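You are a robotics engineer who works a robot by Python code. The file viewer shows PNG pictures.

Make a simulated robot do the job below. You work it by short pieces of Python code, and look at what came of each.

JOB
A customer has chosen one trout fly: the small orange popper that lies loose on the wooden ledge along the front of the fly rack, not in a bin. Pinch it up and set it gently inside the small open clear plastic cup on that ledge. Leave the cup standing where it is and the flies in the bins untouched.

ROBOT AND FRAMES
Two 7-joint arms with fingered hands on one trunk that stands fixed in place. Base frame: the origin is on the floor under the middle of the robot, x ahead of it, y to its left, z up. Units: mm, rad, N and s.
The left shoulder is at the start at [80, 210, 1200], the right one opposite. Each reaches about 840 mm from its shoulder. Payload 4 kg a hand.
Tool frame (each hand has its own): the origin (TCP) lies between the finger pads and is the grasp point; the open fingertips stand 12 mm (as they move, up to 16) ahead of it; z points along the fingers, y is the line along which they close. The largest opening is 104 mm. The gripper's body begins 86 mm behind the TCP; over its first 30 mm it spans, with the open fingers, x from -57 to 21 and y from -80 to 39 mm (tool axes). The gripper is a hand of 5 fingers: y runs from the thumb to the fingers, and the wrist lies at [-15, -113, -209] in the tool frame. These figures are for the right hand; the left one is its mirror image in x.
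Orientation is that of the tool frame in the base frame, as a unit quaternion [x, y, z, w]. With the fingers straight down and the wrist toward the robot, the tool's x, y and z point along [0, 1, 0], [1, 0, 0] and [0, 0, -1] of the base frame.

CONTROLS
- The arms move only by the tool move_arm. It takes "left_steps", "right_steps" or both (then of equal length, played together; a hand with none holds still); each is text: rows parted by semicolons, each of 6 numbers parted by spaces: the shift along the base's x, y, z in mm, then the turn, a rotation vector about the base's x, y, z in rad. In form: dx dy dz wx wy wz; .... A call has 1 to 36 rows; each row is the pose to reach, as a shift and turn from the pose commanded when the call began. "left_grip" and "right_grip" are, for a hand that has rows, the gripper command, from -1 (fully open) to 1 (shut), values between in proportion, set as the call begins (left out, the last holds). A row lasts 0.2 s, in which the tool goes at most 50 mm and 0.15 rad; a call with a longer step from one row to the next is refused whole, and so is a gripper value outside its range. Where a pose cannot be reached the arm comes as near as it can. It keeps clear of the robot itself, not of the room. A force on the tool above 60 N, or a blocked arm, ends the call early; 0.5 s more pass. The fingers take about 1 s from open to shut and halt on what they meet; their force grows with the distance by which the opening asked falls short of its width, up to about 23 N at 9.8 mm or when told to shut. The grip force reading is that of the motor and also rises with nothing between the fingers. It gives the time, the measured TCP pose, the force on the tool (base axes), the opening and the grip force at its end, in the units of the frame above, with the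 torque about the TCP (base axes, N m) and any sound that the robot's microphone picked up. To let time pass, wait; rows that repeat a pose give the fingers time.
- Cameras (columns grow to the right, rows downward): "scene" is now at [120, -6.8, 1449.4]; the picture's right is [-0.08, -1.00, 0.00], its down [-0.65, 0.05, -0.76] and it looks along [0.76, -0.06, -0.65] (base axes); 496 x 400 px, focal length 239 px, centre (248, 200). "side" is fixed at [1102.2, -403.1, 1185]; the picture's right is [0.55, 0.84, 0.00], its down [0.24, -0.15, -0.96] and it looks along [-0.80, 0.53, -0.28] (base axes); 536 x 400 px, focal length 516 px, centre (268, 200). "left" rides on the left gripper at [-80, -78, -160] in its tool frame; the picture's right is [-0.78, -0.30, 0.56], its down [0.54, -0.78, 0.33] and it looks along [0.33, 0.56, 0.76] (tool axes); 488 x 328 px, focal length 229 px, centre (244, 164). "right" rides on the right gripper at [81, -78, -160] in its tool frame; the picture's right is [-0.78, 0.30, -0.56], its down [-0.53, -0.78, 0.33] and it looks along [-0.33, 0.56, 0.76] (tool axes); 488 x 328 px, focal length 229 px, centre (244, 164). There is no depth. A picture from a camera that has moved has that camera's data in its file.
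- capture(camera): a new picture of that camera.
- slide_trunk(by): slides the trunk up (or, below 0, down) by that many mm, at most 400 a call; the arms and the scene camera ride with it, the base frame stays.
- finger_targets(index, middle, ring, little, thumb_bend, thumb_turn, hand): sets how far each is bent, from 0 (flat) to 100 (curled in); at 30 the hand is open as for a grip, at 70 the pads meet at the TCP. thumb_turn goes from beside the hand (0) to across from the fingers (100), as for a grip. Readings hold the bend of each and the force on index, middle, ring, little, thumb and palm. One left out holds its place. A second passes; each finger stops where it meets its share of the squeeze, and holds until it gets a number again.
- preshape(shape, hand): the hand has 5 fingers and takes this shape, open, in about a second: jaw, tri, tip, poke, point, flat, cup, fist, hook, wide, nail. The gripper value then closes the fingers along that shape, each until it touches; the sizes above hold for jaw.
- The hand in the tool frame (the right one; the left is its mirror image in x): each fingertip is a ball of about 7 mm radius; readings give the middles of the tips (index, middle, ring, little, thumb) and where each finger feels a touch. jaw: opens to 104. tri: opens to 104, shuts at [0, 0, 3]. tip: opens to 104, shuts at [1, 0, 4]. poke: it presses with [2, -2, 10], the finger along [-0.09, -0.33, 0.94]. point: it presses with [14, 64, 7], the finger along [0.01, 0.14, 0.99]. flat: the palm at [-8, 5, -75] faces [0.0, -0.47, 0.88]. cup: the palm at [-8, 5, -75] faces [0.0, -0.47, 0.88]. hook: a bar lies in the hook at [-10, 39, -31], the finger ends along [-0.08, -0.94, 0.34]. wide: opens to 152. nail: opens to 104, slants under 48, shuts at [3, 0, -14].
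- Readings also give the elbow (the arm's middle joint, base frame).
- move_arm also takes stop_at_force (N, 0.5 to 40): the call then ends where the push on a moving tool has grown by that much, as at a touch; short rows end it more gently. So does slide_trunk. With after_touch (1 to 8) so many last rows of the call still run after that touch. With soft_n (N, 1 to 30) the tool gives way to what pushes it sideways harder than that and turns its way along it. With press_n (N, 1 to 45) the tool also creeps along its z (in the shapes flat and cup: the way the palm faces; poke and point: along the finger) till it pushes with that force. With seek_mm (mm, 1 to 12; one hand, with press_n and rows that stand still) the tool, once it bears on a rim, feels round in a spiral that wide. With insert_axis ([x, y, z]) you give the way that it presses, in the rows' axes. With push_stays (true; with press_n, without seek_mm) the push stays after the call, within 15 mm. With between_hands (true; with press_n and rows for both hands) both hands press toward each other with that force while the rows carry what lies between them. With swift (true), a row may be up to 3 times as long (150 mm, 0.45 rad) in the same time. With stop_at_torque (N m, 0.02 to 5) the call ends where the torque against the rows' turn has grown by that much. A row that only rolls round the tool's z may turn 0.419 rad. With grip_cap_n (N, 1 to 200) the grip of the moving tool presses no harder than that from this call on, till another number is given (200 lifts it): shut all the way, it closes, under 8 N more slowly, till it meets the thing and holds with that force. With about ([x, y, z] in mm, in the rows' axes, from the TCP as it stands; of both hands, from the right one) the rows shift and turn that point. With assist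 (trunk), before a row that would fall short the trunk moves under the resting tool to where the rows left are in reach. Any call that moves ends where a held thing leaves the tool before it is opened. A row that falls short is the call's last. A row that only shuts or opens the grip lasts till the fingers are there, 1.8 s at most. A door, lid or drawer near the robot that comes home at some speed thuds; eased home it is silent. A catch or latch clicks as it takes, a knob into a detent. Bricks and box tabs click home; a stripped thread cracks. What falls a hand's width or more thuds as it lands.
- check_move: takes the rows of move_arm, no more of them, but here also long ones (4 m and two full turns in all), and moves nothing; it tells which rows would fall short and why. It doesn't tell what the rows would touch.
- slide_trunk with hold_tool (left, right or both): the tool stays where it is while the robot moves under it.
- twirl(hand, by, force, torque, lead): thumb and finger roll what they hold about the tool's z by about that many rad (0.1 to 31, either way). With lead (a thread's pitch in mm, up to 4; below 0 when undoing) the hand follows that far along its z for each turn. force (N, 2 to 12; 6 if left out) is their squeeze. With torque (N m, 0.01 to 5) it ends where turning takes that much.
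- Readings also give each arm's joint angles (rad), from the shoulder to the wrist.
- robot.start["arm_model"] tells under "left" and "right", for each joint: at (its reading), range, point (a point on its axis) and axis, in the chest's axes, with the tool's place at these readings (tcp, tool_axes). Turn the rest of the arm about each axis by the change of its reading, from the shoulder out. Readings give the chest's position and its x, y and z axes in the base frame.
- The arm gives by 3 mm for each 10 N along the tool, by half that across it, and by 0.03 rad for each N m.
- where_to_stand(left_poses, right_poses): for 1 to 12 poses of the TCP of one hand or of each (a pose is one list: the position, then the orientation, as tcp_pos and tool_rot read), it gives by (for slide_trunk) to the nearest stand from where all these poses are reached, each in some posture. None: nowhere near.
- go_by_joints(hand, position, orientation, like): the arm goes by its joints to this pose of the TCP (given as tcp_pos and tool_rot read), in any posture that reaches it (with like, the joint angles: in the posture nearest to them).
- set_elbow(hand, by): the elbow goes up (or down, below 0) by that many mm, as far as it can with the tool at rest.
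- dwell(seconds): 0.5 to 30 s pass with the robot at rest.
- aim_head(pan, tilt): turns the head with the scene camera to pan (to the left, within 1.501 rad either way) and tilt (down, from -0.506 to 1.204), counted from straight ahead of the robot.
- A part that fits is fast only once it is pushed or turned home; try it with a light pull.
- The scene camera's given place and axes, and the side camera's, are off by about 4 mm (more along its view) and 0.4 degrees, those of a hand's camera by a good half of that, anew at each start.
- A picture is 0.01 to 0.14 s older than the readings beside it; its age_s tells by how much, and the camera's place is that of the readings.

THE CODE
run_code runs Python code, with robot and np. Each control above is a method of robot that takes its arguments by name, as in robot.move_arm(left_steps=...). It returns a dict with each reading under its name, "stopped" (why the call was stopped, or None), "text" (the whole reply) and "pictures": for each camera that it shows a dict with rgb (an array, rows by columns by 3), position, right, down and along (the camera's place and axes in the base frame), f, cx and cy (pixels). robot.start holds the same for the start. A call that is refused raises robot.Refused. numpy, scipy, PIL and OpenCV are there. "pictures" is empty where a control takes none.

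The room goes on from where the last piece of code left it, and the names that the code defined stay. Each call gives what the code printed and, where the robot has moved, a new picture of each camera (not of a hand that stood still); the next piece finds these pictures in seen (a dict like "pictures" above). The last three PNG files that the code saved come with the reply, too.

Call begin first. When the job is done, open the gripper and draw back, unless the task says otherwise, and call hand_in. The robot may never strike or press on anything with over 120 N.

Request:
begin()

```text
The code runs in /workdir/runs/start0.
clock: 0.0
left_tcp_pos: [556.1, 206.7, 1071.4]
left_tool_rot: [0.707, 0.707, 0.0, -0.001]
left_force: [-0.1, -0.1, 0.5]
left_torque: [-0.05, 0.0, 0.03]
left_gripper_width: 103.8
left_grasp_force: 0.0
left_shape: jaw
left_bend: [30.0, 30.0, 30.0, 30.0, 30.0, 97.0]
left_finger forces: [0.0, 0.1, 0.0, 0.0, 0.0, 0.1]
left_fingertips: [[-6.1, 57.6, 3.5], [10.9, 59.6, 3.6], [28.3, 59.8, -0.6], [42.4, 56.7, -19.3], [0.1, -59.0, 1.8]]
left_joint angles: [0.065, 0.949, -0.042, 1.695, 0.058, -1.995, 0.012]
left_elbow: [313.6, 227.5, 1006.2]
right_tcp_pos: [553.3, -221.8, 1082.5]
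right_tool_rot: [0.707, 0.708, 0.0, 0.0]
right_force: [-0.4, 0.4, -1.0]
right_torque: [0.02, 0.0, 0.03]
right_gripper_width: 103.8
right_grasp_force: 0.1
right_shape: jaw
right_bend: [30.0, 30.0, 30.0, 30.0, 30.0, 97.0]
right_finger forces: [0.0, 0.0, 0.0, 0.0, 0.1, 0.0]
right_fingertips: [[6.4, 58.7, 3.0], [-11.1, 59.1, 4.1], [-28.6, 59.0, -0.1], [-41.9, 57.1, -19.3], [-0.4, -59.0, 1.5]]
right_joint angles: [-0.138, 1.009, 0.278, 1.688, -0.197, -2.011, -0.237]
right_elbow: [323.6, -171.8, 1020.7]
trunk travel left (down, up): [-575.0, 265.0]
chest position: [2.7, 0.3, 1199.0]
chest axes: [[1.0, -0.0002, -0.0031], [0.0002, 1.0, -0.0001], [0.0031, 0.0001, 1.0]]
head pan, tilt: [-0.08, 0.705]
at 0 s; pictures: scene, right, left, side
```

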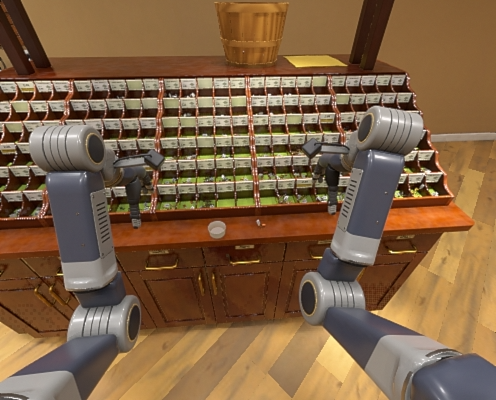

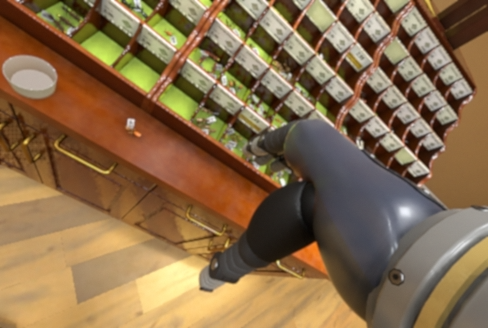

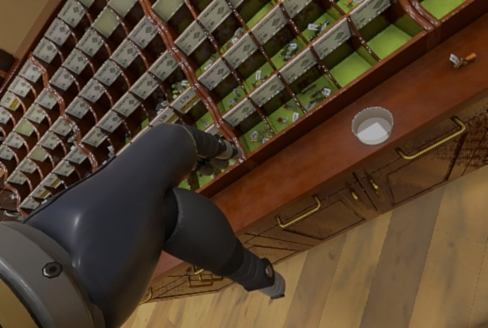

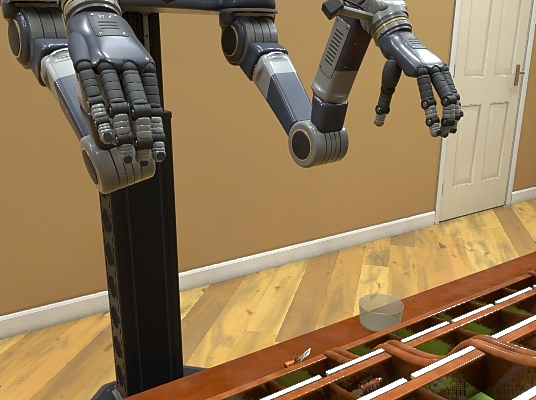

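```python
from PIL import Image
import numpy as np
P=robot.start['pictures']
for k,v in P.items(): print(k,{a:b for a,b in v.items() if a!='rgb'})
def crop(p,c,r,s,name):
    im=Image.fromarray(p['rgb']); 
    im=im.crop((c[0]-r,c[1]-r,c[0]+r,c[1]+r)).resize((2*r*s,2*r*s),Image.BICUBIC); im.save(name); return im
ims=[crop(P['scene'],(250,222),40,8,'/tmp/a.png'),crop(P['right'],(130,126),20,16,'/tmp/a.png'),crop(P['left'],(462,60),20,16,'/tmp/a.png'),crop(P['side'],(300,358),20,16,'/tmp/a.png')]
W=Image.new('RGB',(1280,1280))
for i,im in enumerate(ims): W.paste(im,((i%2)*640,(i//2)*640))
W.save('z.png')
def ray(p,u,v):
    d=np.array(p['along'])+np.array(p['right'])*(u-p['cx'])/p['f']+np.array(p['down'])*(v-p['cy'])/p['f']
    return np.array(p['position'],float),d/np.linalg.norm(d)
def tri(rs):
    A=np.zeros((3,3));b=np.zeros(3)
    for o,d in rs:
        M=np.eye(3)-np.outer(d,d);A+=M;b+=M@o
    x=np.linalg.solve(A,b)
    return x,[float(np.linalg.norm(np.cross(x-o,d))) for o,d in rs]
def proj(p,x):
    r=np.array(x)-np.array(p['position']);z=r@np.array(p['along'])
    return (p['cx']+p['f']*(r@np.array(p['right']))/z,p['cy']+p['f']*(r@np.array(p['down']))/z)
print(tri([ray(P['scene'],260,222),ray(P['right'],133,128),ray(P['left'],462,60),ray(P['side'],298,359)]))
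print(tri([ray(P['scene'],217,229),ray(P['right'],30,76),ray(P['left'],373,126),ray(P['side'],381,312)]))
```

```text
scene {'position': array([ 120. ,   -6.8, 1449.4]), 'right': array([-8.090e-02, -9.967e-01,  3.000e-04]), 'down': array([-0.6482,  0.0524, -0.7597]), 'along': array([ 0.7572, -0.0617, -0.6503]), 'f': 239.2, 'cx': 248.0, 'cy': 200.0, 'age_s': 0.029}
right {'position': array([ 474.9, -141.1, 1241. ]), 'right': array([ 0.2964, -0.7757,  0.557 ]), 'down': array([-0.777 , -0.5351, -0.3317]), 'along': array([ 0.5553, -0.3344, -0.7614]), 'f': 229.3, 'cx': 244.0, 'cy': 164.0, 'age_s': 0.03}
left {'position': array([ 477.7,  125.6, 1231.4]), 'right': array([-0.2967, -0.7771, -0.555 ]), 'down': array([-0.7773,  0.5341, -0.3324]), 'along': array([ 0.5547,  0.3328, -0.7625]), 'f': 229.3, 'cx': 244.0, 'cy': 164.0, 'age_s': 0.043}
side {'position': array([1102.2, -403.1, 1185. ]), 'right': array([0.5481, 0.8364, 0.    ]), 'down': array([ 0.2359, -0.1546, -0.9594]), 'along': array([-0.8024,  0.5259, -0.282 ]), 'f': 516.3, 'cx': 268.0, 'cy': 200.0, 'age_s': 0.03}
(array([691.70601827, -93.41251164, 847.8710367 ]), [5.84438387944887, 3.422950700949076, 3.128403674463971, 2.038094535737494])
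(array([670.88169344,  55.29397386, 853.02557763]), [3.502218141030435, 4.092560855693343, 1.9012735842426767, 2.5952612206620915])
at 0 s; pictures: a.png, z.png
```

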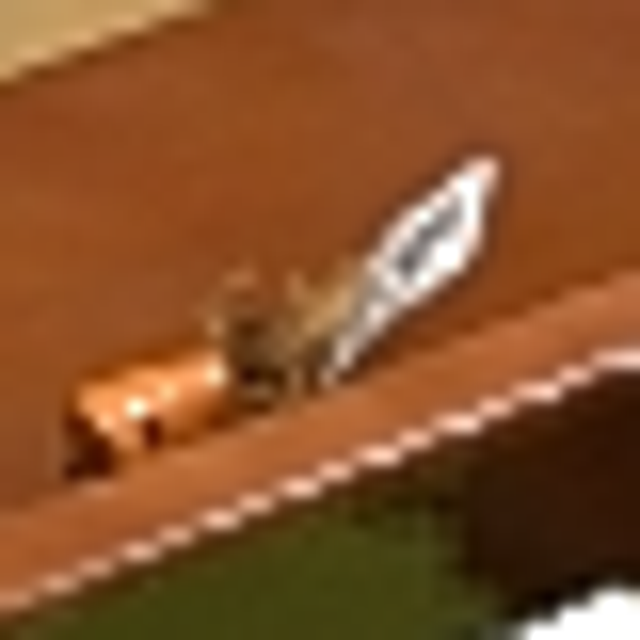

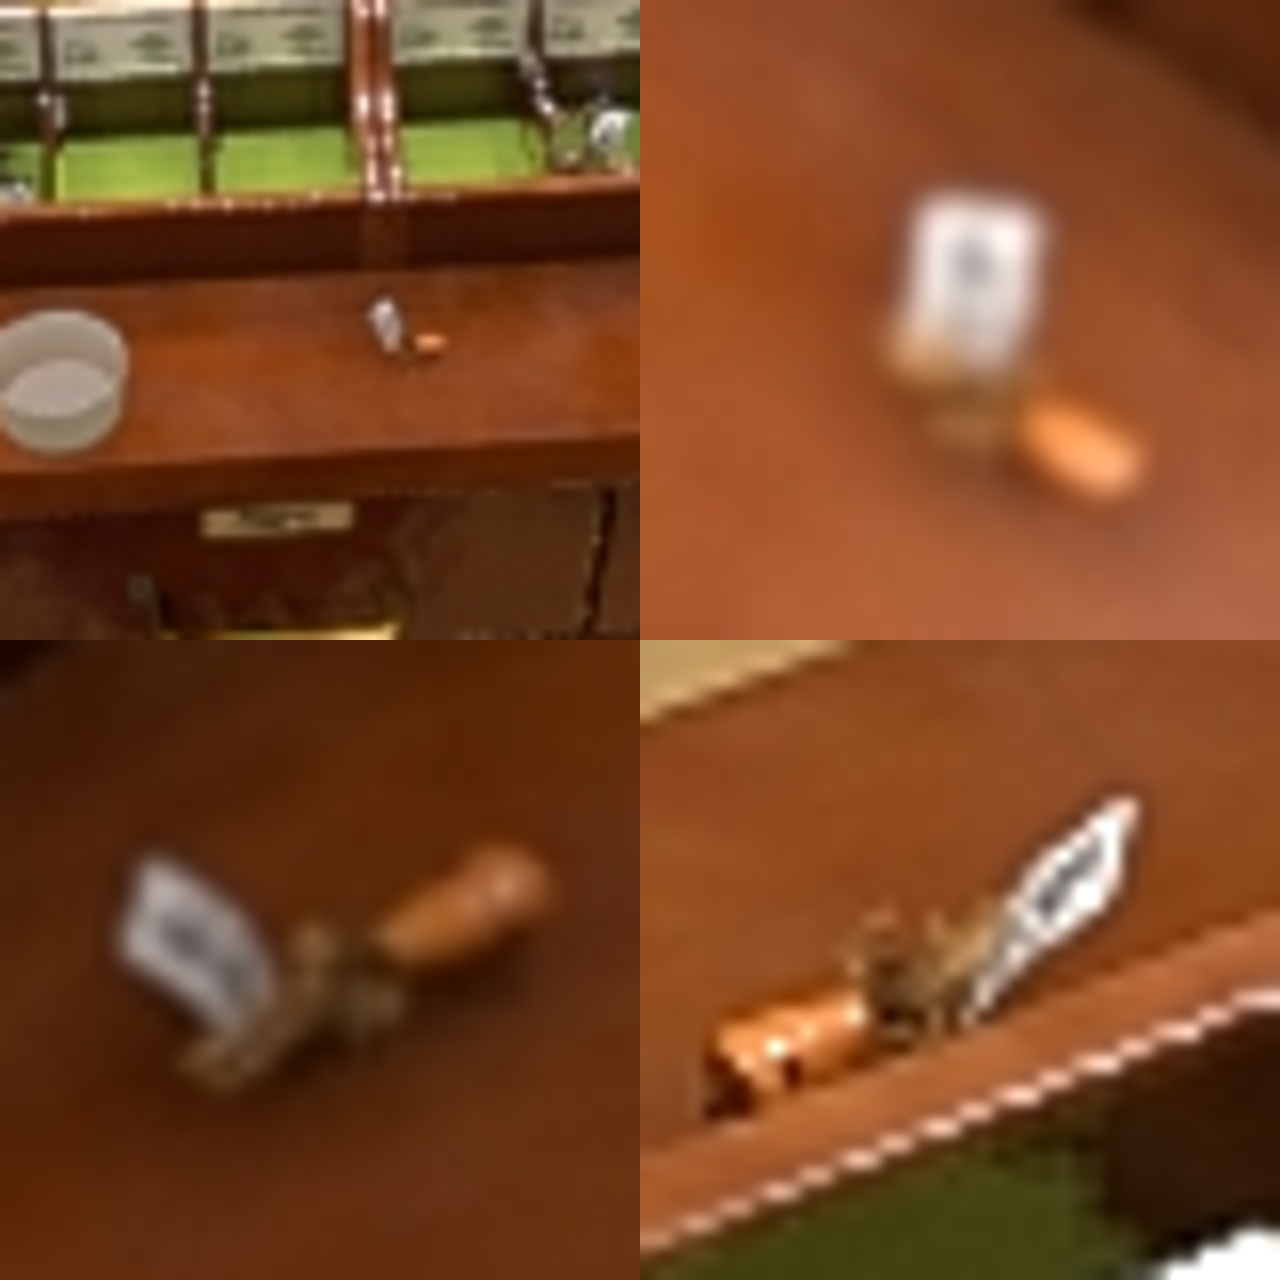

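```python
print('body',tri([ray(P['scene'],263.75-.5,224.9-.5),ray(P['right'],137.6-.5,133.9-.5),ray(P['left'],471.1-.5,56.6-.5),ray(P['side'],289.1-.5,363.6-.5)]))
print('body',tri([ray(P['scene'],263.75,224.9),ray(P['right'],137.6,133.9),ray(P['left'],471.1,56.6),ray(P['side'],289.1,363.6)]))
def onz(p,u,v,z):
    o,d=ray(p,u,v);return o+d*(z-o[2])/d[2]
def up(p,box,s,name):
    im=Image.fromarray(p['rgb']).crop(box);im=im.resize((im.width*s,im.height*s),Image.BICUBIC);im.save(name)
up(P['right'],(0,0,250,200),5,'r.png')
up(P['side'],(230,250,480,400),5,'s.png')
up(P['left'],(288,0,488,200),5,'l.png')
```

```text
body (array([ 688.42512402, -104.11630297,  843.79219193]), [2.8249518076991422, 3.5403896600888087, 0.7055829830118514, 1.3553612154243642])
body (array([ 688.21083583, -104.8224802 ,  842.61367494]), [3.3565540212664144, 3.043669194350345, 0.6802864865915459, 1.601138604599024])
at 0 s; pictures: r.png, s.png, l.png
```

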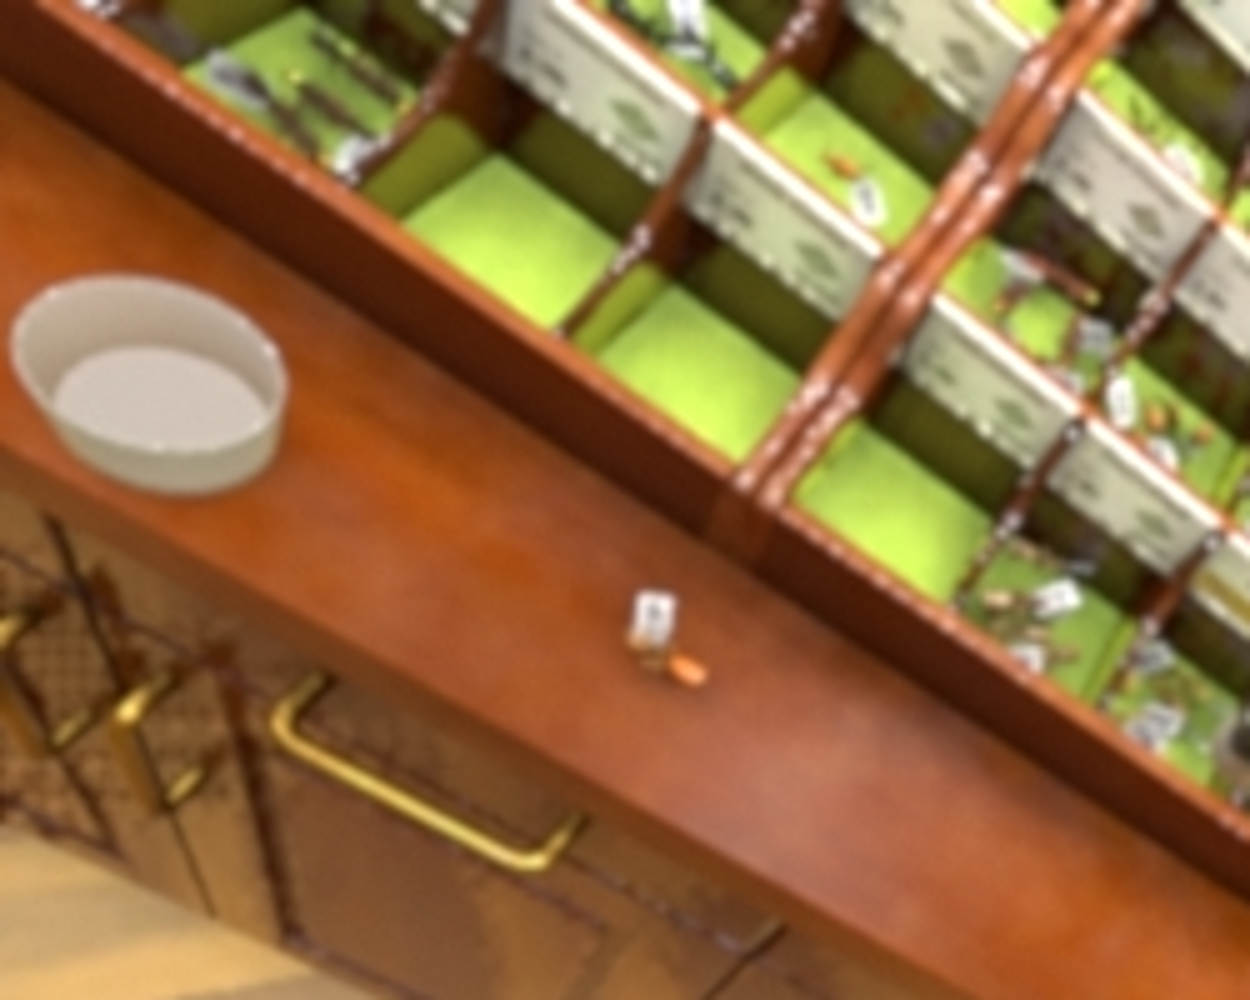

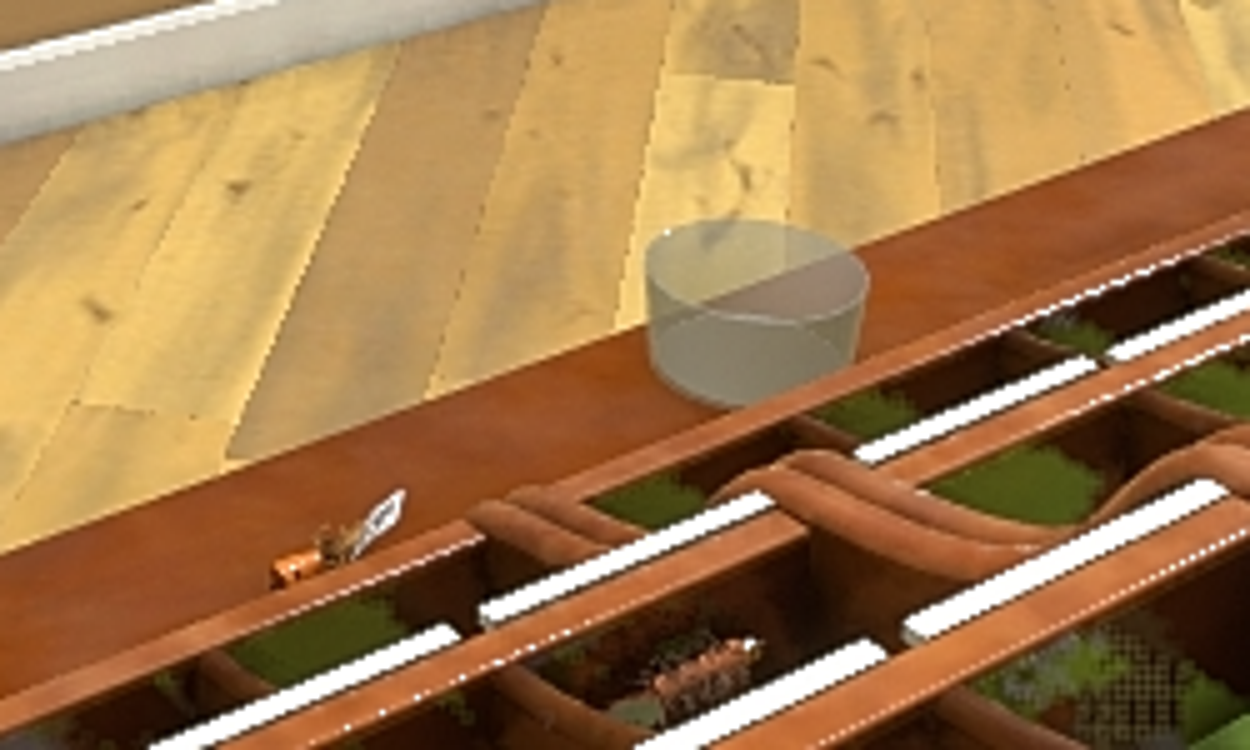

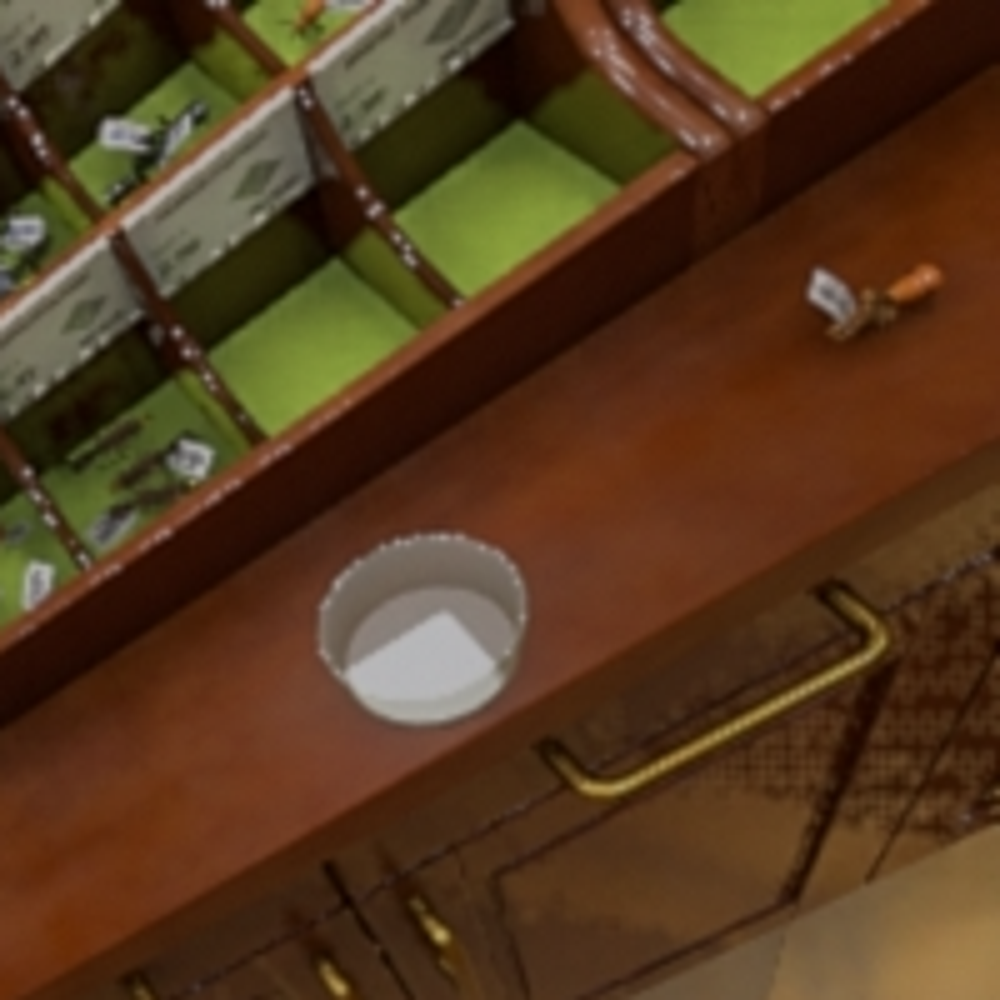

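```python
R=lambda x,y:(x/5,y/5)
L=lambda x,y:(288+x/5,y/5)
S=lambda x,y:(230+x/5,250+y/5)
zl=839
print('front edge R',[onz(P['right'],*R(*q),zl).round() for q in [(0,440),(560,745),(970,995)]])
print('front edge L',[onz(P['left'],*L(*q),zl).round() for q in [(1000,440),(560,685),(20,990)]])
print('front edge S',[onz(P['side'],*S(*q),zl).round() for q in [(0,552),(640,325),(1250,108)]])
print('back edge R',[onz(P['right'],*R(*q),zl).round() for q in [(0,80),(710,540),(1250,900)]])
print('back edge L',[onz(P['left'],*L(*q),zl).round() for q in [(1000,60),(695,260),(0,725)]])
print('wall top at divider',tri([ray(P['right'],*R(755,500)),ray(P['left'],*L(730,145)),ray(P['side'],*S(490,505))]))
print('label top at divider',tri([ray(P['right'],*R(880,250)),ray(P['side'],*S(770,495))]))
print('cup rim ctr',tri([ray(P['right'],*R(150,363)),ray(P['left'],*L(423,618)),ray(P['side'],*S(757,270))]))
print('cup bottom ctr',tri([ray(P['right'],*R(165,415)),ray(P['left'],*L(430,652)),ray(P['side'],*S(753,360))]))
print('tag tip',tri([ray(P['right'],*R(656,595)),ray(P['left'],*L(813,278)),ray(P['side'],*S(403,497))]))
print('head',tri([ray(P['right'],*R(703,678)),ray(P['left'],*L(938,273)),ray(P['side'],*S(273,575))]))
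print('body rear',tri([ray(P['right'],*R(670,662)),ray(P['left'],*L(890,297)),ray(P['side'],*S(322,560))]))
print(robot.start['arm_model']['right'])
```

```text
front edge R [array([636.,  75., 839.]), array([640., -85., 839.]), array([ 635., -247.,  839.])]
front edge L [array([634., -86., 839.]), array([636.,  33., 839.]), array([637., 231., 839.])]
front edge S [array([ 643., -155.,  839.]), array([645.,  42., 839.]), array([648., 304., 839.])]
back edge R [array([736., 154., 839.]), array([740., -80., 839.]), array([ 741., -346.,  839.])]
back edge L [array([ 739., -168.,  839.]), array([740., -81., 839.]), array([740., 191., 839.])]
wall top at divider (array([739.02047041, -88.84684319, 879.6559118 ]), [0.6772036669230607, 1.120572452720477, 0.6656377517286448])
label top at divider (array([818.1895631 , -82.20048858, 927.32312827]), [8.710005847301595, 8.710005847301536])
cup rim ctr (array([669.5054985 ,  56.4146071 , 862.32814406]), [1.3333740894028905, 2.622283816716787, 2.1719252519555687])
cup bottom ctr (array([670.52808832,  56.50909868, 836.32684045]), [1.4417763278230926, 2.4467465167315043, 1.9366791259503373])
tag tip (array([698.14295136, -81.7769592 , 857.95585982]), [1.4752986473609804, 1.787812994314071, 1.1932704523653608])
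head (array([ 687.39184682, -109.06768624,  841.96896826]), [1.5126801555592422, 1.6571835849946415, 0.8890206852587884])
body rear (array([687.90250225, -96.91646784, 841.65758624]), [1.8745140034836438, 2.270038420358225, 1.4509529147963252])
{'at': [-0.13806, 1.0081, 0.27733, 1.68843, -0.19757, -2.01097, -0.23754], 'range': [[-1.8675, 1.8675], [-1.15192, 2.16421], [-2.56563, 2.56563], [0.03491, 2.56563], [-2.86234, 2.86234], [-2.00713, 2.00713], [-3.00197, 3.00197]], 'point': [[76.0, -210.1, 70.3], [76.3, -210.1, 0.3], [151.8, -199.6, -47.5], [317.2, -171.2, -175.3], [341.6, -193.5, -82.9], [431.6, -236.9, 94.9], [474.0, -236.9, 39.2]], 'axis': [[0.0031, 0.0001, -1.0], [0.1375, -0.9905, 0.0003], [0.8394, 0.1164, -0.5309], [-0.0117, -0.9727, -0.2317], [0.4411, -0.2129, 0.8718], [-0.1875, -0.9719, -0.1425], [0.606, -0.0003, -0.7955]], 'slides': [False, False, False, False, False, False, False], 'tcp': [546.2, -222.0, -113.7], 'tool_axes': [[0.0004, 1.0, -0.0001], [1.0, -0.0004, 0.0052], [0.0052, -0.0001, -1.0]]}
at 0 s; pictures: none, as the robot has not moved
```

```python
r=robot.preshape(shape='nail',hand='right')
print(r['text'])
r=robot.move_arm(right_steps='0 0 0 0 0 0;0 0 0 0 0 0;0 0 0 0 0 0;0 0 0 0 0 0;0 0 0 0 0 0',right_grip=0.6)
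print(r['text'])
print(r.keys())
```

```text
clock: 0.9
left_tcp_pos: [556.2, 207.0, 1071.8]
left_tool_rot: [0.707, 0.707, 0.0, -0.001]
left_force: [0.0, -0.8, -0.7]
left_torque: [0.03, -0.03, 0.01]
left_gripper_width: 103.8
left_grasp_force: 0.0
left_shape: jaw
left_bend: [30.0, 30.0, 30.0, 30.0, 30.0, 97.0]
left_finger forces: [0.0, 0.0, 0.0, 0.1, 0.0, 0.0]
left_fingertips: [[-6.1, 57.6, 3.5], [10.9, 59.6, 3.6], [28.3, 59.8, -0.6], [42.4, 56.7, -19.3], [0.1, -59.0, 1.8]]
left_joint angles: [0.066, 0.951, -0.042, 1.693, 0.058, -1.997, 0.01]
left_elbow: [312.6, 228.2, 1012.1]
right_tcp_pos: [553.5, -221.4, 1083.0]
right_tool_rot: [0.707, 0.708, 0.0, 0.0]
right_force: [0.2, 0.1, 0.5]
right_torque: [0.0, -0.02, -0.02]
right_gripper_width: 103.3
right_grasp_force: 0.0
right_shape: nail
right_bend: [31.0, 90.0, 92.0, 92.0, 30.0, 97.0]
right_finger forces: [0.0, 0.0, 0.0, 0.0, 0.0, 0.1]
right_fingertips: [[0.3, 58.2, 2.7], [-8.7, -4.0, -42.0], [-25.3, -8.3, -51.0], [-35.6, -8.7, -56.1], [-0.4, -59.0, 1.5]]
right_joint angles: [-0.138, 1.011, 0.276, 1.686, -0.199, -2.012, -0.237]
right_elbow: [324.4, -170.1, 1022.1]
trunk travel left (down, up): [-575.0, 265.0]
chest position: [2.7, 0.3, 1199.0]
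chest axes: [[1.0, 0.0, -0.0031], [0.0, 1.0, -0.0001], [0.0031, 0.0001, 1.0]]
head pan, tilt: [-0.08, 0.705]
clock: 4.2
left_tcp_pos: [556.3, 206.8, 1071.7]
left_tool_rot: [0.707, 0.707, 0.0, -0.001]
left_force: [0.1, 1.4, -0.1]
left_mean force: [-0.12, 0.07, -0.05]
left_torque: [0.02, 0.01, 0.01]
left_gripper_width: 103.8
left_grasp_force: 0.1
left_shape: jaw
left_bend: [30.0, 30.0, 30.0, 30.0, 30.0, 97.0]
left_finger forces: [0.0, 0.0, 0.0, 0.0, 0.0, 0.0]
left_fingertips: [[-6.1, 57.6, 3.5], [10.9, 59.6, 3.6], [28.3, 59.8, -0.6], [42.4, 56.7, -19.3], [0.1, -59.0, 1.8]]
left_joint angles: [0.065, 0.951, -0.042, 1.693, 0.058, -1.995, 0.01]
left_elbow: [312.6, 228.2, 1012.1]
right_tcp_pos: [552.2, -222.3, 1083.7]
right_tool_rot: [0.707, 0.708, 0.0, 0.0]
right_force: [-0.9, -0.1, -0.8]
right_mean force: [-0.04, -0.07, 0.14]
right_torque: [0.01, -0.01, -0.03]
right_gripper_width: 21.3
right_grasp_force: 0.1
right_shape: nail
right_bend: [72.0, 93.0, 95.0, 96.0, 50.0, 100.0]
right_finger forces: [0.1, 0.0, 0.1, 0.1, 0.0, 0.0]
right_fingertips: [[2.3, 17.7, -14.3], [-8.5, -4.1, -47.7], [-25.3, -6.7, -54.5], [-36.4, -8.4, -62.5], [1.9, -18.1, -14.9]]
right_joint angles: [-0.138, 1.011, 0.276, 1.691, -0.199, -2.016, -0.237]
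right_elbow: [324.4, -170.1, 1022.1]
right joints allow a turn about the tool's z of: [2.269, -2.094]
trunk travel left (down, up): [-575.0, 265.0]
chest position: [2.7, 0.3, 1199.0]
chest axes: [[1.0, 0.0, -0.0031], [0.0, 1.0, 0.0], [0.0031, 0.0, 1.0]]
head pan, tilt: [-0.08, 0.705]
dict_keys(['stopped', 'text', 'clock', 'left_tcp_pos', 'left_tool_rot', 'left_force', 'left_mean force', 'left_torque', 'left_gripper_width', 'left_grasp_force', 'left_shape', 'left_bend', 'left_finger forces', 'left_fingertips', 'left_joint angles', 'left_elbow', 'right_tcp_pos', 'right_tool_rot', 'right_force', 'right_mean force', 'right_torque', 'right_gripper_width', 'right_grasp_force', 'right_shape', 'right_bend', 'right_finger forces', 'right_fingertips', 'right_joint angles', 'right_elbow', "right joints allow a turn about the tool's z of", 'trunk travel left (down, up)', 'chest position', 'chest axes', 'head pan, tilt', 'pictures'])
at 4 s; pictures: scene, right, side
```

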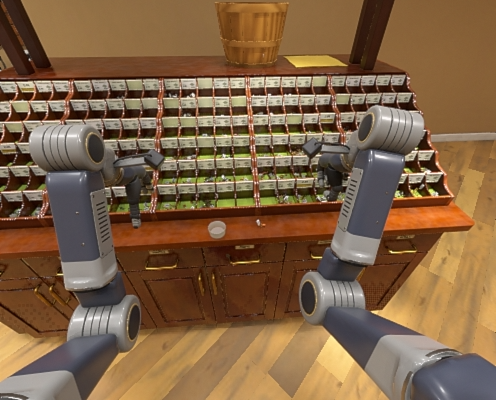

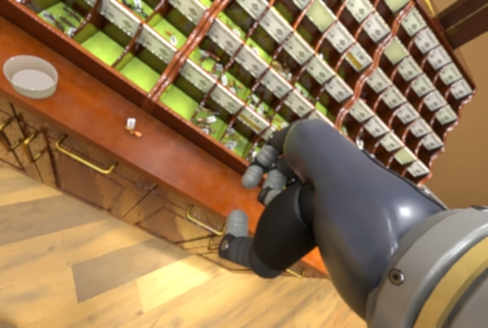

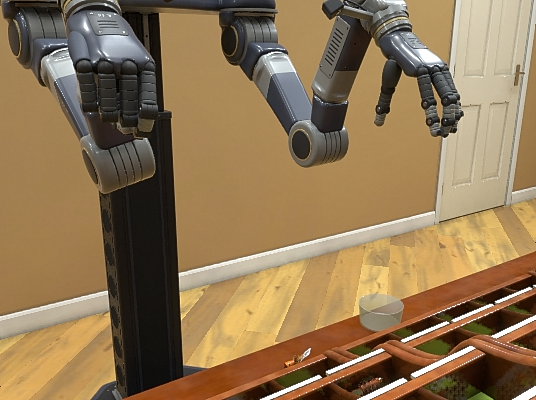

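```python
from scipy.spatial.transform import Rotation as Rot
st={'r':r}
def rows(d,w=(0,0,0),step=30,astep=0.1,hold=0):
    d=np.array(d,float);w=np.array(w,float)
    n=max(1,int(np.ceil(np.linalg.norm(d)/step)),int(np.ceil(np.linalg.norm(w)/astep)))
    rs=[np.r_[d*i/n,w*i/n] for i in range(1,n+1)]+[np.r_[d,w]]*hold
    return ';'.join(' '.join('%.4f'%x for x in q) for q in rs)
def show(r,h='right'):
    for k in ['tcp_pos','tool_rot','force','mean force','gripper_width','grasp_force','bend','finger forces','fingertips','joint angles']:
        if h+'_'+k in r: print(k,np.array(r[h+'_'+k]).tolist())
    print('stopped',r['stopped'],'clock',r['clock'])
s=rows((20,0,-70),(0,0,1.2))
print(robot.check_move(right_steps=s)['text'])
r=robot.move_arm(right_steps=s);show(r)
def cap(c): 
    x=robot.capture(camera=c); return x['pictures'][c]
def zoom(p,X,rad,s):
    u,v=proj(p,X);u=int(round(u));v=int(round(v))
    return Image.fromarray(p['rgb']).crop((u-rad,v-rad,u+rad,v+rad)).resize((2*rad*s,2*rad*s),Image.BICUBIC)
def sheet(ims,name,nc=2):
    w=max(i.width for i in ims);h=max(i.height for i in ims)
    W=Image.new('RGB',(w*nc,h*((len(ims)+nc-1)//nc)))
    for i,im in enumerate(ims):W.paste(im,((i%nc)*w,(i//nc)*h))
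    W.save(name)
ims=[];prof=[]
still=rows((0,0,0),hold=4)
def snap():
    p=cap('side');prof.append((p,r));ims.append(zoom(p,np.array(r['right_tcp_pos'])+[0,0,35],75,4))
snap()
r=robot.move_arm(right_steps=still,right_grip=0.85);show(r);snap()
r=robot.preshape(shape='tip',hand='right')
r=robot.move_arm(right_steps=still,right_grip=0.6);show(r);snap()
r=robot.move_arm(right_steps=still,right_grip=0.85);show(r);snap()
sheet(ims,'prof.png')
```

```text
every row is in reach
right fingertips at the last pose, as now bent (base frame): [[576.0, -204.0, 1027.0], [579.0, -229.0, 1060.0], [592.0, -237.0, 1068.0], [602.0, -242.0, 1075.0], [563.0, -238.0, 1028.0]]
tcp_pos [572.0, -223.0, 1013.2]
tool_rot [0.183, 0.983, 0.001, -0.002]
force [0.6, 0.3, 0.1]
gripper_width 21.3
grasp_force 0.1
bend [72.0, 93.0, 95.0, 96.0, 50.0, 100.0]
finger forces [0.0, 0.0, 0.0, 0.0, 0.0, 0.0]
fingertips [[2.3, 17.7, -14.3], [-8.5, -4.1, -47.7], [-25.3, -6.7, -54.5], [-36.4, -8.4, -62.5], [1.9, -18.1, -14.9]]
joint angles [0.234, 1.04, 0.054, 1.168, 0.677, -2.025, -1.103]
stopped None clock 7.0
tcp_pos [571.7, -222.9, 1013.3]
tool_rot [0.185, 0.983, 0.001, -0.002]
force [0.1, 0.7, -1.1]
mean force [0.08, -0.21, 0.11]
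gripper_width 9.2
grasp_force 0.1
bend [74.0, 93.0, 95.0, 96.0, 50.0, 100.0]
finger forces [0.0, 0.1, 0.0, 0.1, 0.1, 0.0]
fingertips [[3.6, 9.8, -13.6], [-8.5, -4.1, -47.7], [-24.6, -6.4, -55.9], [-36.4, -8.4, -62.5], [2.9, -12.1, -15.2]]
joint angles [0.234, 1.038, 0.054, 1.169, 0.675, -2.023, -1.101]
stopped None clock 8.8
tcp_pos [571.7, -222.9, 1013.3]
tool_rot [0.185, 0.983, 0.001, -0.002]
force [0.6, -0.6, 0.3]
mean force [0.25, -0.05, 0.0]
gripper_width 20.1
grasp_force 0.1
bend [62.0, 93.0, 95.0, 96.0, 62.0, 100.0]
finger forces [0.1, 0.0, 0.0, 0.0, 0.0, 0.0]
fingertips [[-0.2, 16.3, 3.9], [-8.5, -4.1, -47.7], [-25.0, -7.0, -55.7], [-36.4, -8.4, -62.5], [0.5, -19.2, 3.0]]
joint angles [0.234, 1.038, 0.054, 1.169, 0.675, -2.023, -1.101]
stopped None clock 12.3
tcp_pos [571.7, -222.9, 1013.3]
tool_rot [0.185, 0.983, 0.001, -0.002]
force [0.1, 0.2, 0.7]
mean force [-0.11, 0.02, 0.12]
gripper_width 7.8
grasp_force 0.0
bend [66.0, 93.0, 95.0, 96.0, 67.0, 100.0]
finger forces [0.0, 0.0, 0.0, 0.0, 0.0, 0.0]
fingertips [[1.3, 10.9, 4.4], [-8.5, -4.1, -47.7], [-25.0, -7.0, -55.7], [-37.7, -7.1, -62.0], [0.0, -12.2, 3.0]]
joint angles [0.234, 1.038, 0.054, 1.169, 0.675, -2.023, -1.101]
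stopped None clock 13.9
at 14 s; pictures: scene, right, side, prof.png
```

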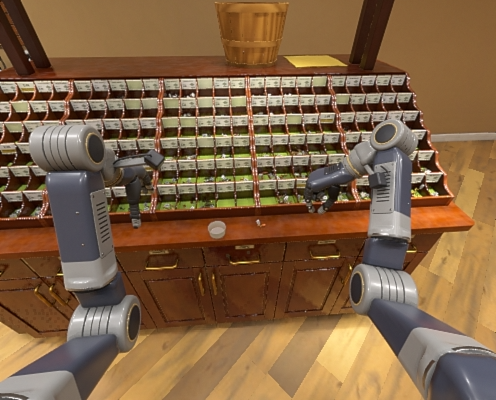

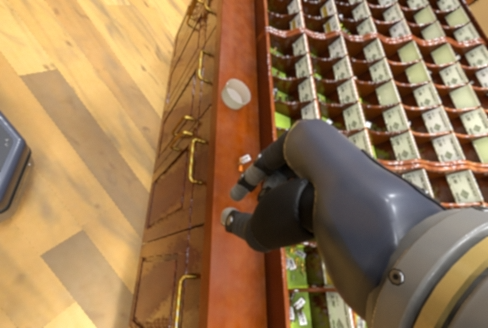

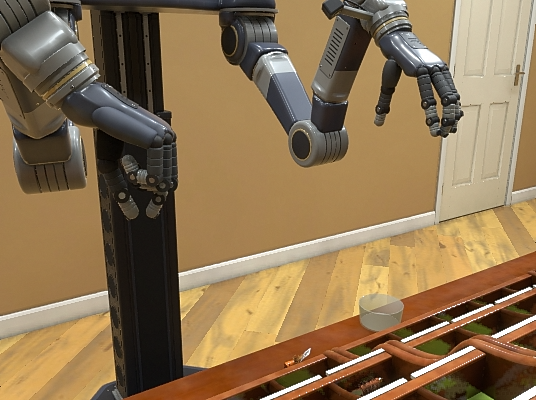

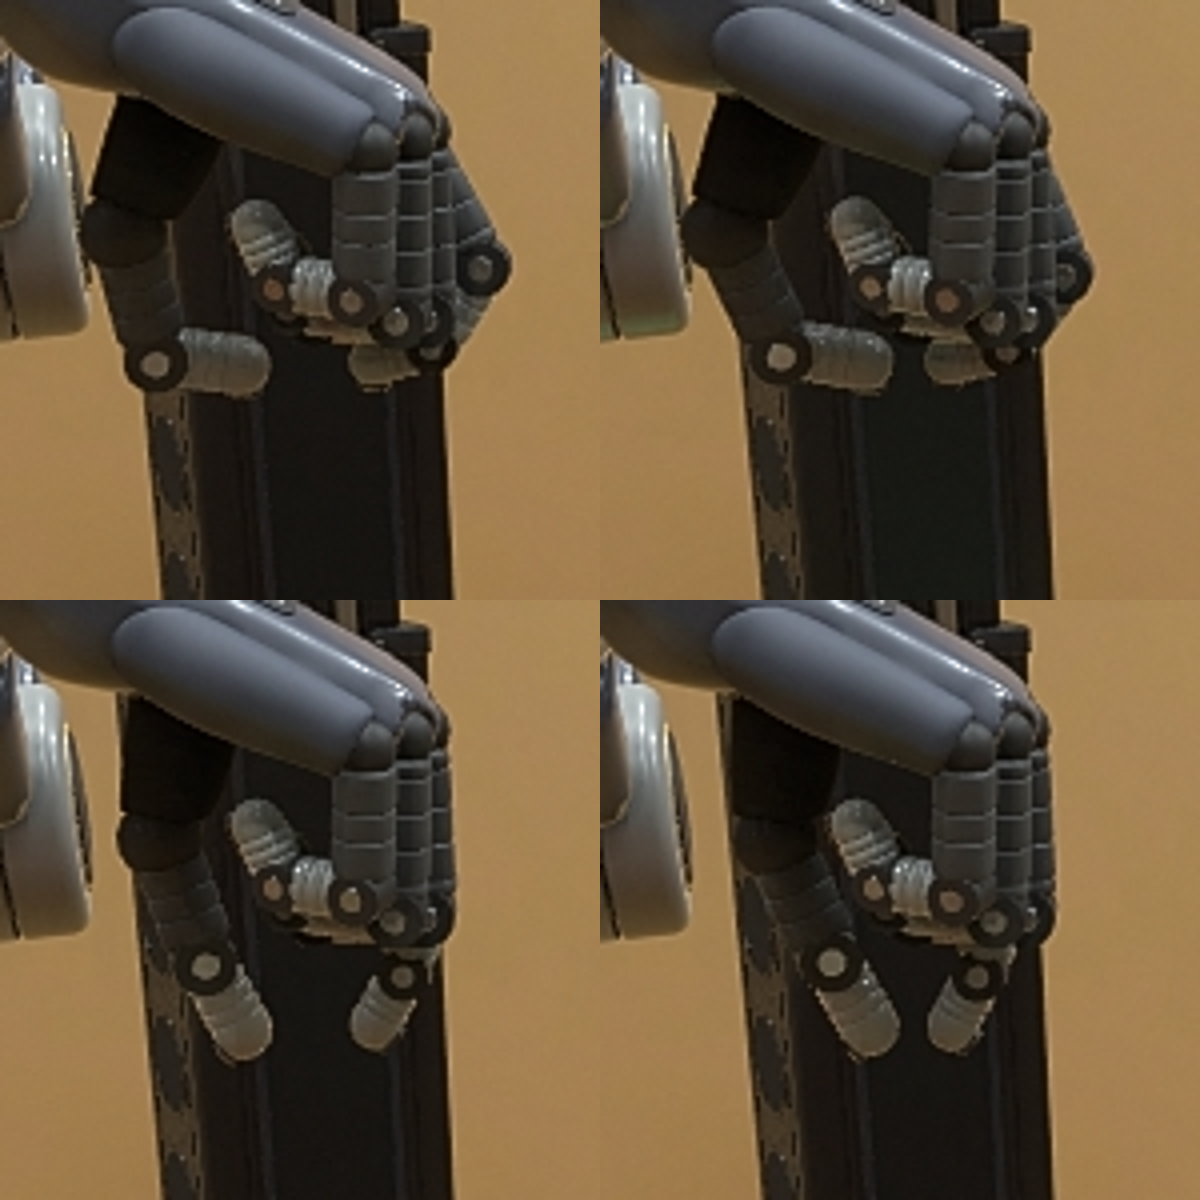

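```python
Q0=Rot.from_quat([0.70711,0.70711,0,0])
def goto(pos,Rt=Q0,h='right',step=25,astep=0.1,hold=1,check=False,**kw):
    global r
    p=np.array(r[h+'_tcp_pos']);q=Rot.from_quat(r[h+'_tool_rot'])
    w=(Rt*q.inv()).as_rotvec()
    s=rows(np.array(pos)-p,w,step,astep,hold)
    if check: 
        print(robot.check_move(**{h+'_steps':s})['text']);return
    r=robot.move_arm(**{h+'_steps':s},**kw);show(r,h);return r
goto((620,-130,1000),right_grip=0.55)
goto((688,-104,850),check=True)
goto((688,-104,915))
pr=cap('right');ps=cap('side')
F=np.array([688,-103,842.])
sheet([zoom(pr,F,50,7),zoom(ps,F+[0,0,30],70,5)],'z.png')
H1=(pr,ps,r)
```

```text
tcp_pos [620.0, -128.5, 1002.0]
tool_rot [0.706, 0.708, -0.002, 0.003]
force [0.0, 0.7, 0.7]
gripper_width 22.6
grasp_force 0.0
bend [60.0, 93.0, 95.0, 96.0, 61.0, 100.0]
finger forces [0.0, 0.0, 0.0, 0.0, 0.1, 0.0]
fingertips [[-0.3, 18.7, 4.2], [-8.5, -4.1, -47.7], [-25.0, -7.0, -55.7], [-37.7, -7.1, -62.0], [0.1, -20.3, 3.5]]
joint angles [-0.129, 0.885, -0.045, 1.426, -0.072, -1.669, 0.134]
stopped None clock 17.0
every row is in reach
right fingertips at the last pose, as now bent (base frame): [[707.0, -104.0, 844.0], [684.0, -114.0, 895.0], [681.0, -130.0, 903.0], [680.0, -142.0, 910.0], [668.0, -104.0, 845.0]]
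tcp_pos [686.9, -105.8, 914.1]
tool_rot [0.706, 0.708, -0.001, 0.0]
force [-0.2, -0.6, -0.7]
gripper_width 22.6
grasp_force 0.2
bend [60.0, 93.0, 95.0, 96.0, 61.0, 100.0]
finger forces [0.0, 0.0, 0.0, 0.0, 0.1, 0.0]
fingertips [[-0.3, 18.7, 4.2], [-8.5, -4.1, -47.7], [-25.0, -7.0, -55.7], [-37.7, -7.1, -62.0], [0.1, -20.3, 3.5]]
joint angles [-0.154, 0.909, -0.051, 1.023, -0.08, -1.295, 0.192]
stopped None clock 18.5
at 19 s; pictures: scene, right, side, z.png
```

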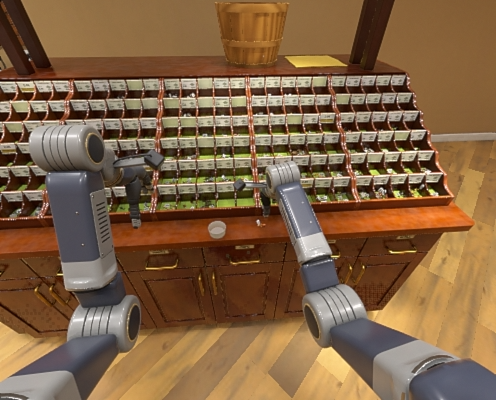

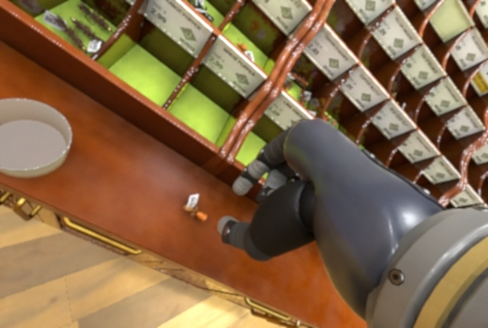

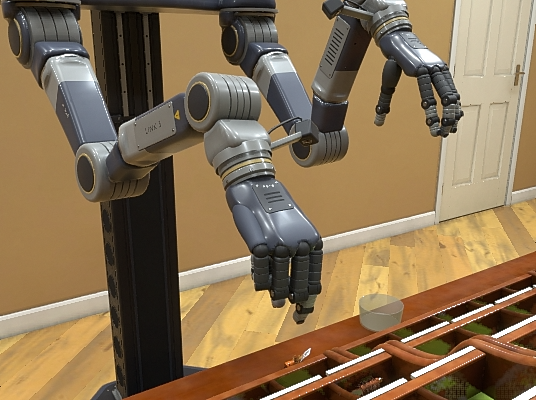

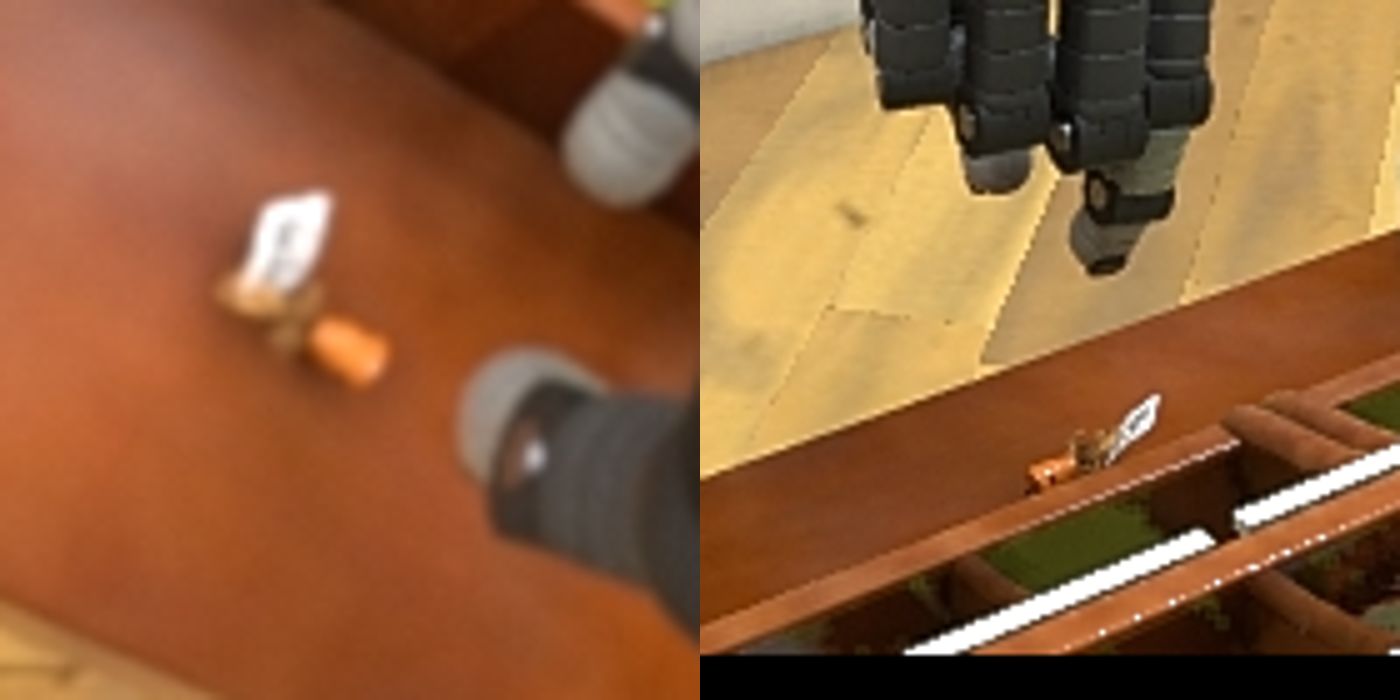

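```python
from PIL import ImageDraw
def tips(r):
    q=Rot.from_quat(r['right_tool_rot']);return np.array(r['right_tcp_pos'])+q.apply(np.array(r['right_fingertips']))
def zo(p,X,rad,s,marks=(),poly=()):
    u,v=proj(p,X);u=int(round(u));v=int(round(v))
    im=Image.fromarray(p['rgb']).crop((u-rad,v-rad,u+rad,v+rad)).resize((2*rad*s,2*rad*s),Image.BICUBIC)
    d=ImageDraw.Draw(im)
    T=lambda M:((proj(p,M)[0]-(u-rad))*s,(proj(p,M)[1]-(v-rad))*s)
    for M,rr in marks:
        a,b=T(M);z=(np.array(M)-p['position'])@p['along'];k=rr*p['f']/z*s
        d.ellipse((a-k,b-k,a+k,b+k),outline=(0,255,255));d.point((a,b),fill=(0,255,255))
    for pl in poly: d.line([T(M) for M in pl],fill=(0,255,0))
    print('origin',u-rad,v-rad,'scale',s)
    return im
t=tips(r)
mk=[(t[0],7),(t[4],7),(F,3.8)]
sheet([zo(pr,F+[0,0,40],44,9,mk),zo(ps,F+[0,0,35],49,8,mk)],'z.png')
def orange(p,X,rad=12):
    u,v=proj(p,X);u=int(round(u));v=int(round(v))
    a=p['rgb'][v-rad:v+rad,u-rad:u+rad].astype(float)
    return a,u-rad,v-rad
a,u0,v0=orange(pr,F)
print(u0,v0);print(a[:,:,0].astype(int)[6:20,4:22])
```

```text
origin 176 166 scale 9
origin 240 286 scale 8
190 204
[[159 162 160 156 154 154 151 153 153 154 155 155 156 157 157 160 157 155]
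 [148 148 150 163 183 189 183 176 167 157 155 156 156 156 157 159 157 155]
 [146 136 149 192 228 237 229 220 201 180 163 156 156 157 157 156 157 157]
 [150 140 169 224 254 255 255 254 244 216 191 177 170 160 155 155 158 158]
 [148 143 177 227 254 255 255 255 255 248 233 218 199 172 156 156 156 158]
 [134 129 156 203 237 254 255 255 255 255 252 248 227 186 160 155 157 158]
 [115 109 130 168 208 235 249 255 255 255 255 255 237 189 158 153 155 156]
 [108 100 110 138 175 207 233 248 254 255 255 255 228 178 155 152 154 156]
 [114 105 106 119 142 172 199 224 242 252 255 255 206 163 148 151 151 158]
 [119 113 110 112 123 137 156 187 217 233 237 218 176 151 148 151 154 157]
 [127 122 119 116 118 123 130 154 184 199 194 171 153 147 151 153 155 157]
 [134 130 126 125 125 126 128 140 155 163 160 149 147 149 152 154 156 159]
 [141 137 131 132 129 131 133 138 144 146 145 145 147 149 152 155 157 160]
 [147 145 140 138 135 136 136 139 144 147 146 146 148 152 153 157 158 159]]
at 19 s; pictures: z.png
```

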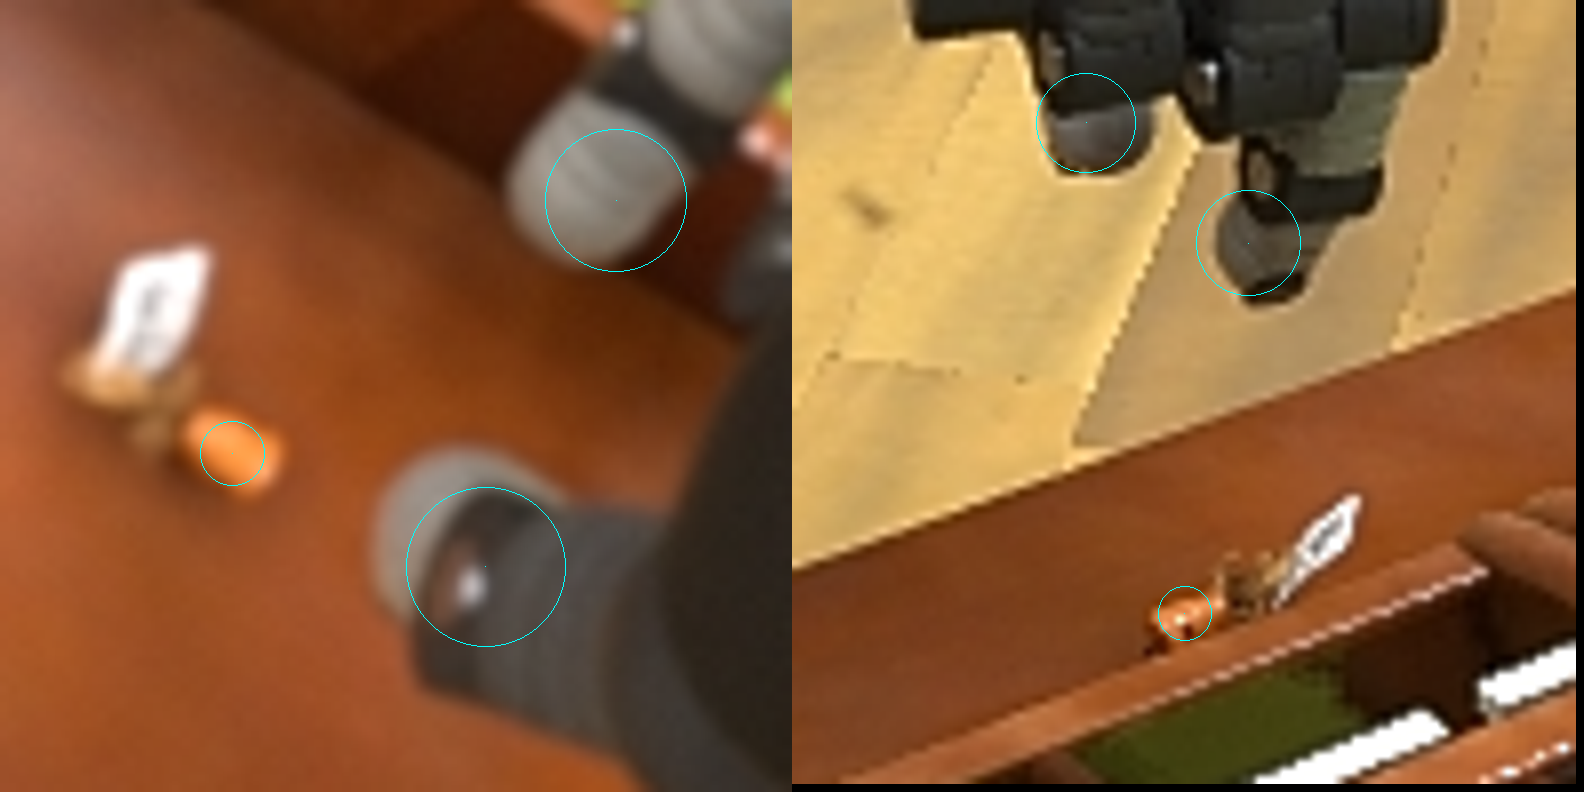

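```python
bR=np.array([176+232/9,166+450/9]);bS=np.array([240+(1188-792)/8,286+611/8])
oR=np.array([-3.2,-1.8]);oS=np.array([2.0,0.6])
print(tri([ray(pr,*bR),ray(ps,*bS)]))
B,e=tri([ray(pr,*(bR-oR)),ray(ps,*(bS-oS))]);print(B,e)
for z in (838,842,846):
    print(z,onz(pr,*(bR-oR),z),onz(ps,*(bS-oS),z))
print('axis',onz(pr,176+193/9,166+425/9,842),onz(pr,176+272/9,166+474/9,842))
goto((688,-106,878),step=12,hold=2)
pr=cap('right');ps=cap('side');t=tips(r);print(t[[0,4]])
mk=[(t[0],7),(t[4],7),(B,3.8)]
sheet([zo(pr,B+[0,0,20],44,9,mk),zo(ps,B+[0,0,20],49,8,mk)],'z.png')
H2=(pr,ps,r)
```

```text
(array([ 688.21933163, -102.60295281,  842.44162466]), [0.0421122618278675, 0.042112261827818596])
[ 687.85629219 -105.72213583  844.22186521] [0.508282308246944, 0.5082823082468937]
838 [ 689.69511731 -108.31652172  838.        ] [680.6501958  -99.91513356 838.        ]
842 [ 688.31859951 -106.91231127  842.        ] [ 685.50955954 -103.41005997  842.        ]
846 [ 686.94208171 -105.50810082  846.        ] [ 690.36892327 -106.90498638  846.        ]
axis [688.70428221 -97.10812079 842.        ] [ 688.14823724 -108.60559774  842.        ]
tcp_pos [688.4, -105.8, 876.8]
tool_rot [0.709, 0.705, -0.001, -0.001]
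force [0.0, -1.0, 0.2]
mean force [0.1, -0.13, 0.03]
gripper_width 22.6
grasp_force 0.0
bend [60.0, 93.0, 95.0, 96.0, 61.0, 100.0]
finger forces [0.1, 0.0, 0.0, 0.0, 0.0, 0.1]
fingertips [[-0.3, 18.7, 4.2], [-8.5, -4.1, -47.7], [-25.0, -7.0, -55.7], [-37.7, -7.1, -62.0], [0.1, -20.3, 3.5]]
joint angles [-0.157, 0.867, -0.052, 0.967, -0.091, -1.201, 0.213]
stopped None clock 20.0
[[ 707.08604753 -106.20575968  872.54712016]
 [ 668.09107099 -105.58512326  873.35743837]]
origin 189 165 scale 9
origin 238 297 scale 8
at 20 s; pictures: scene, right, side, z.png
```

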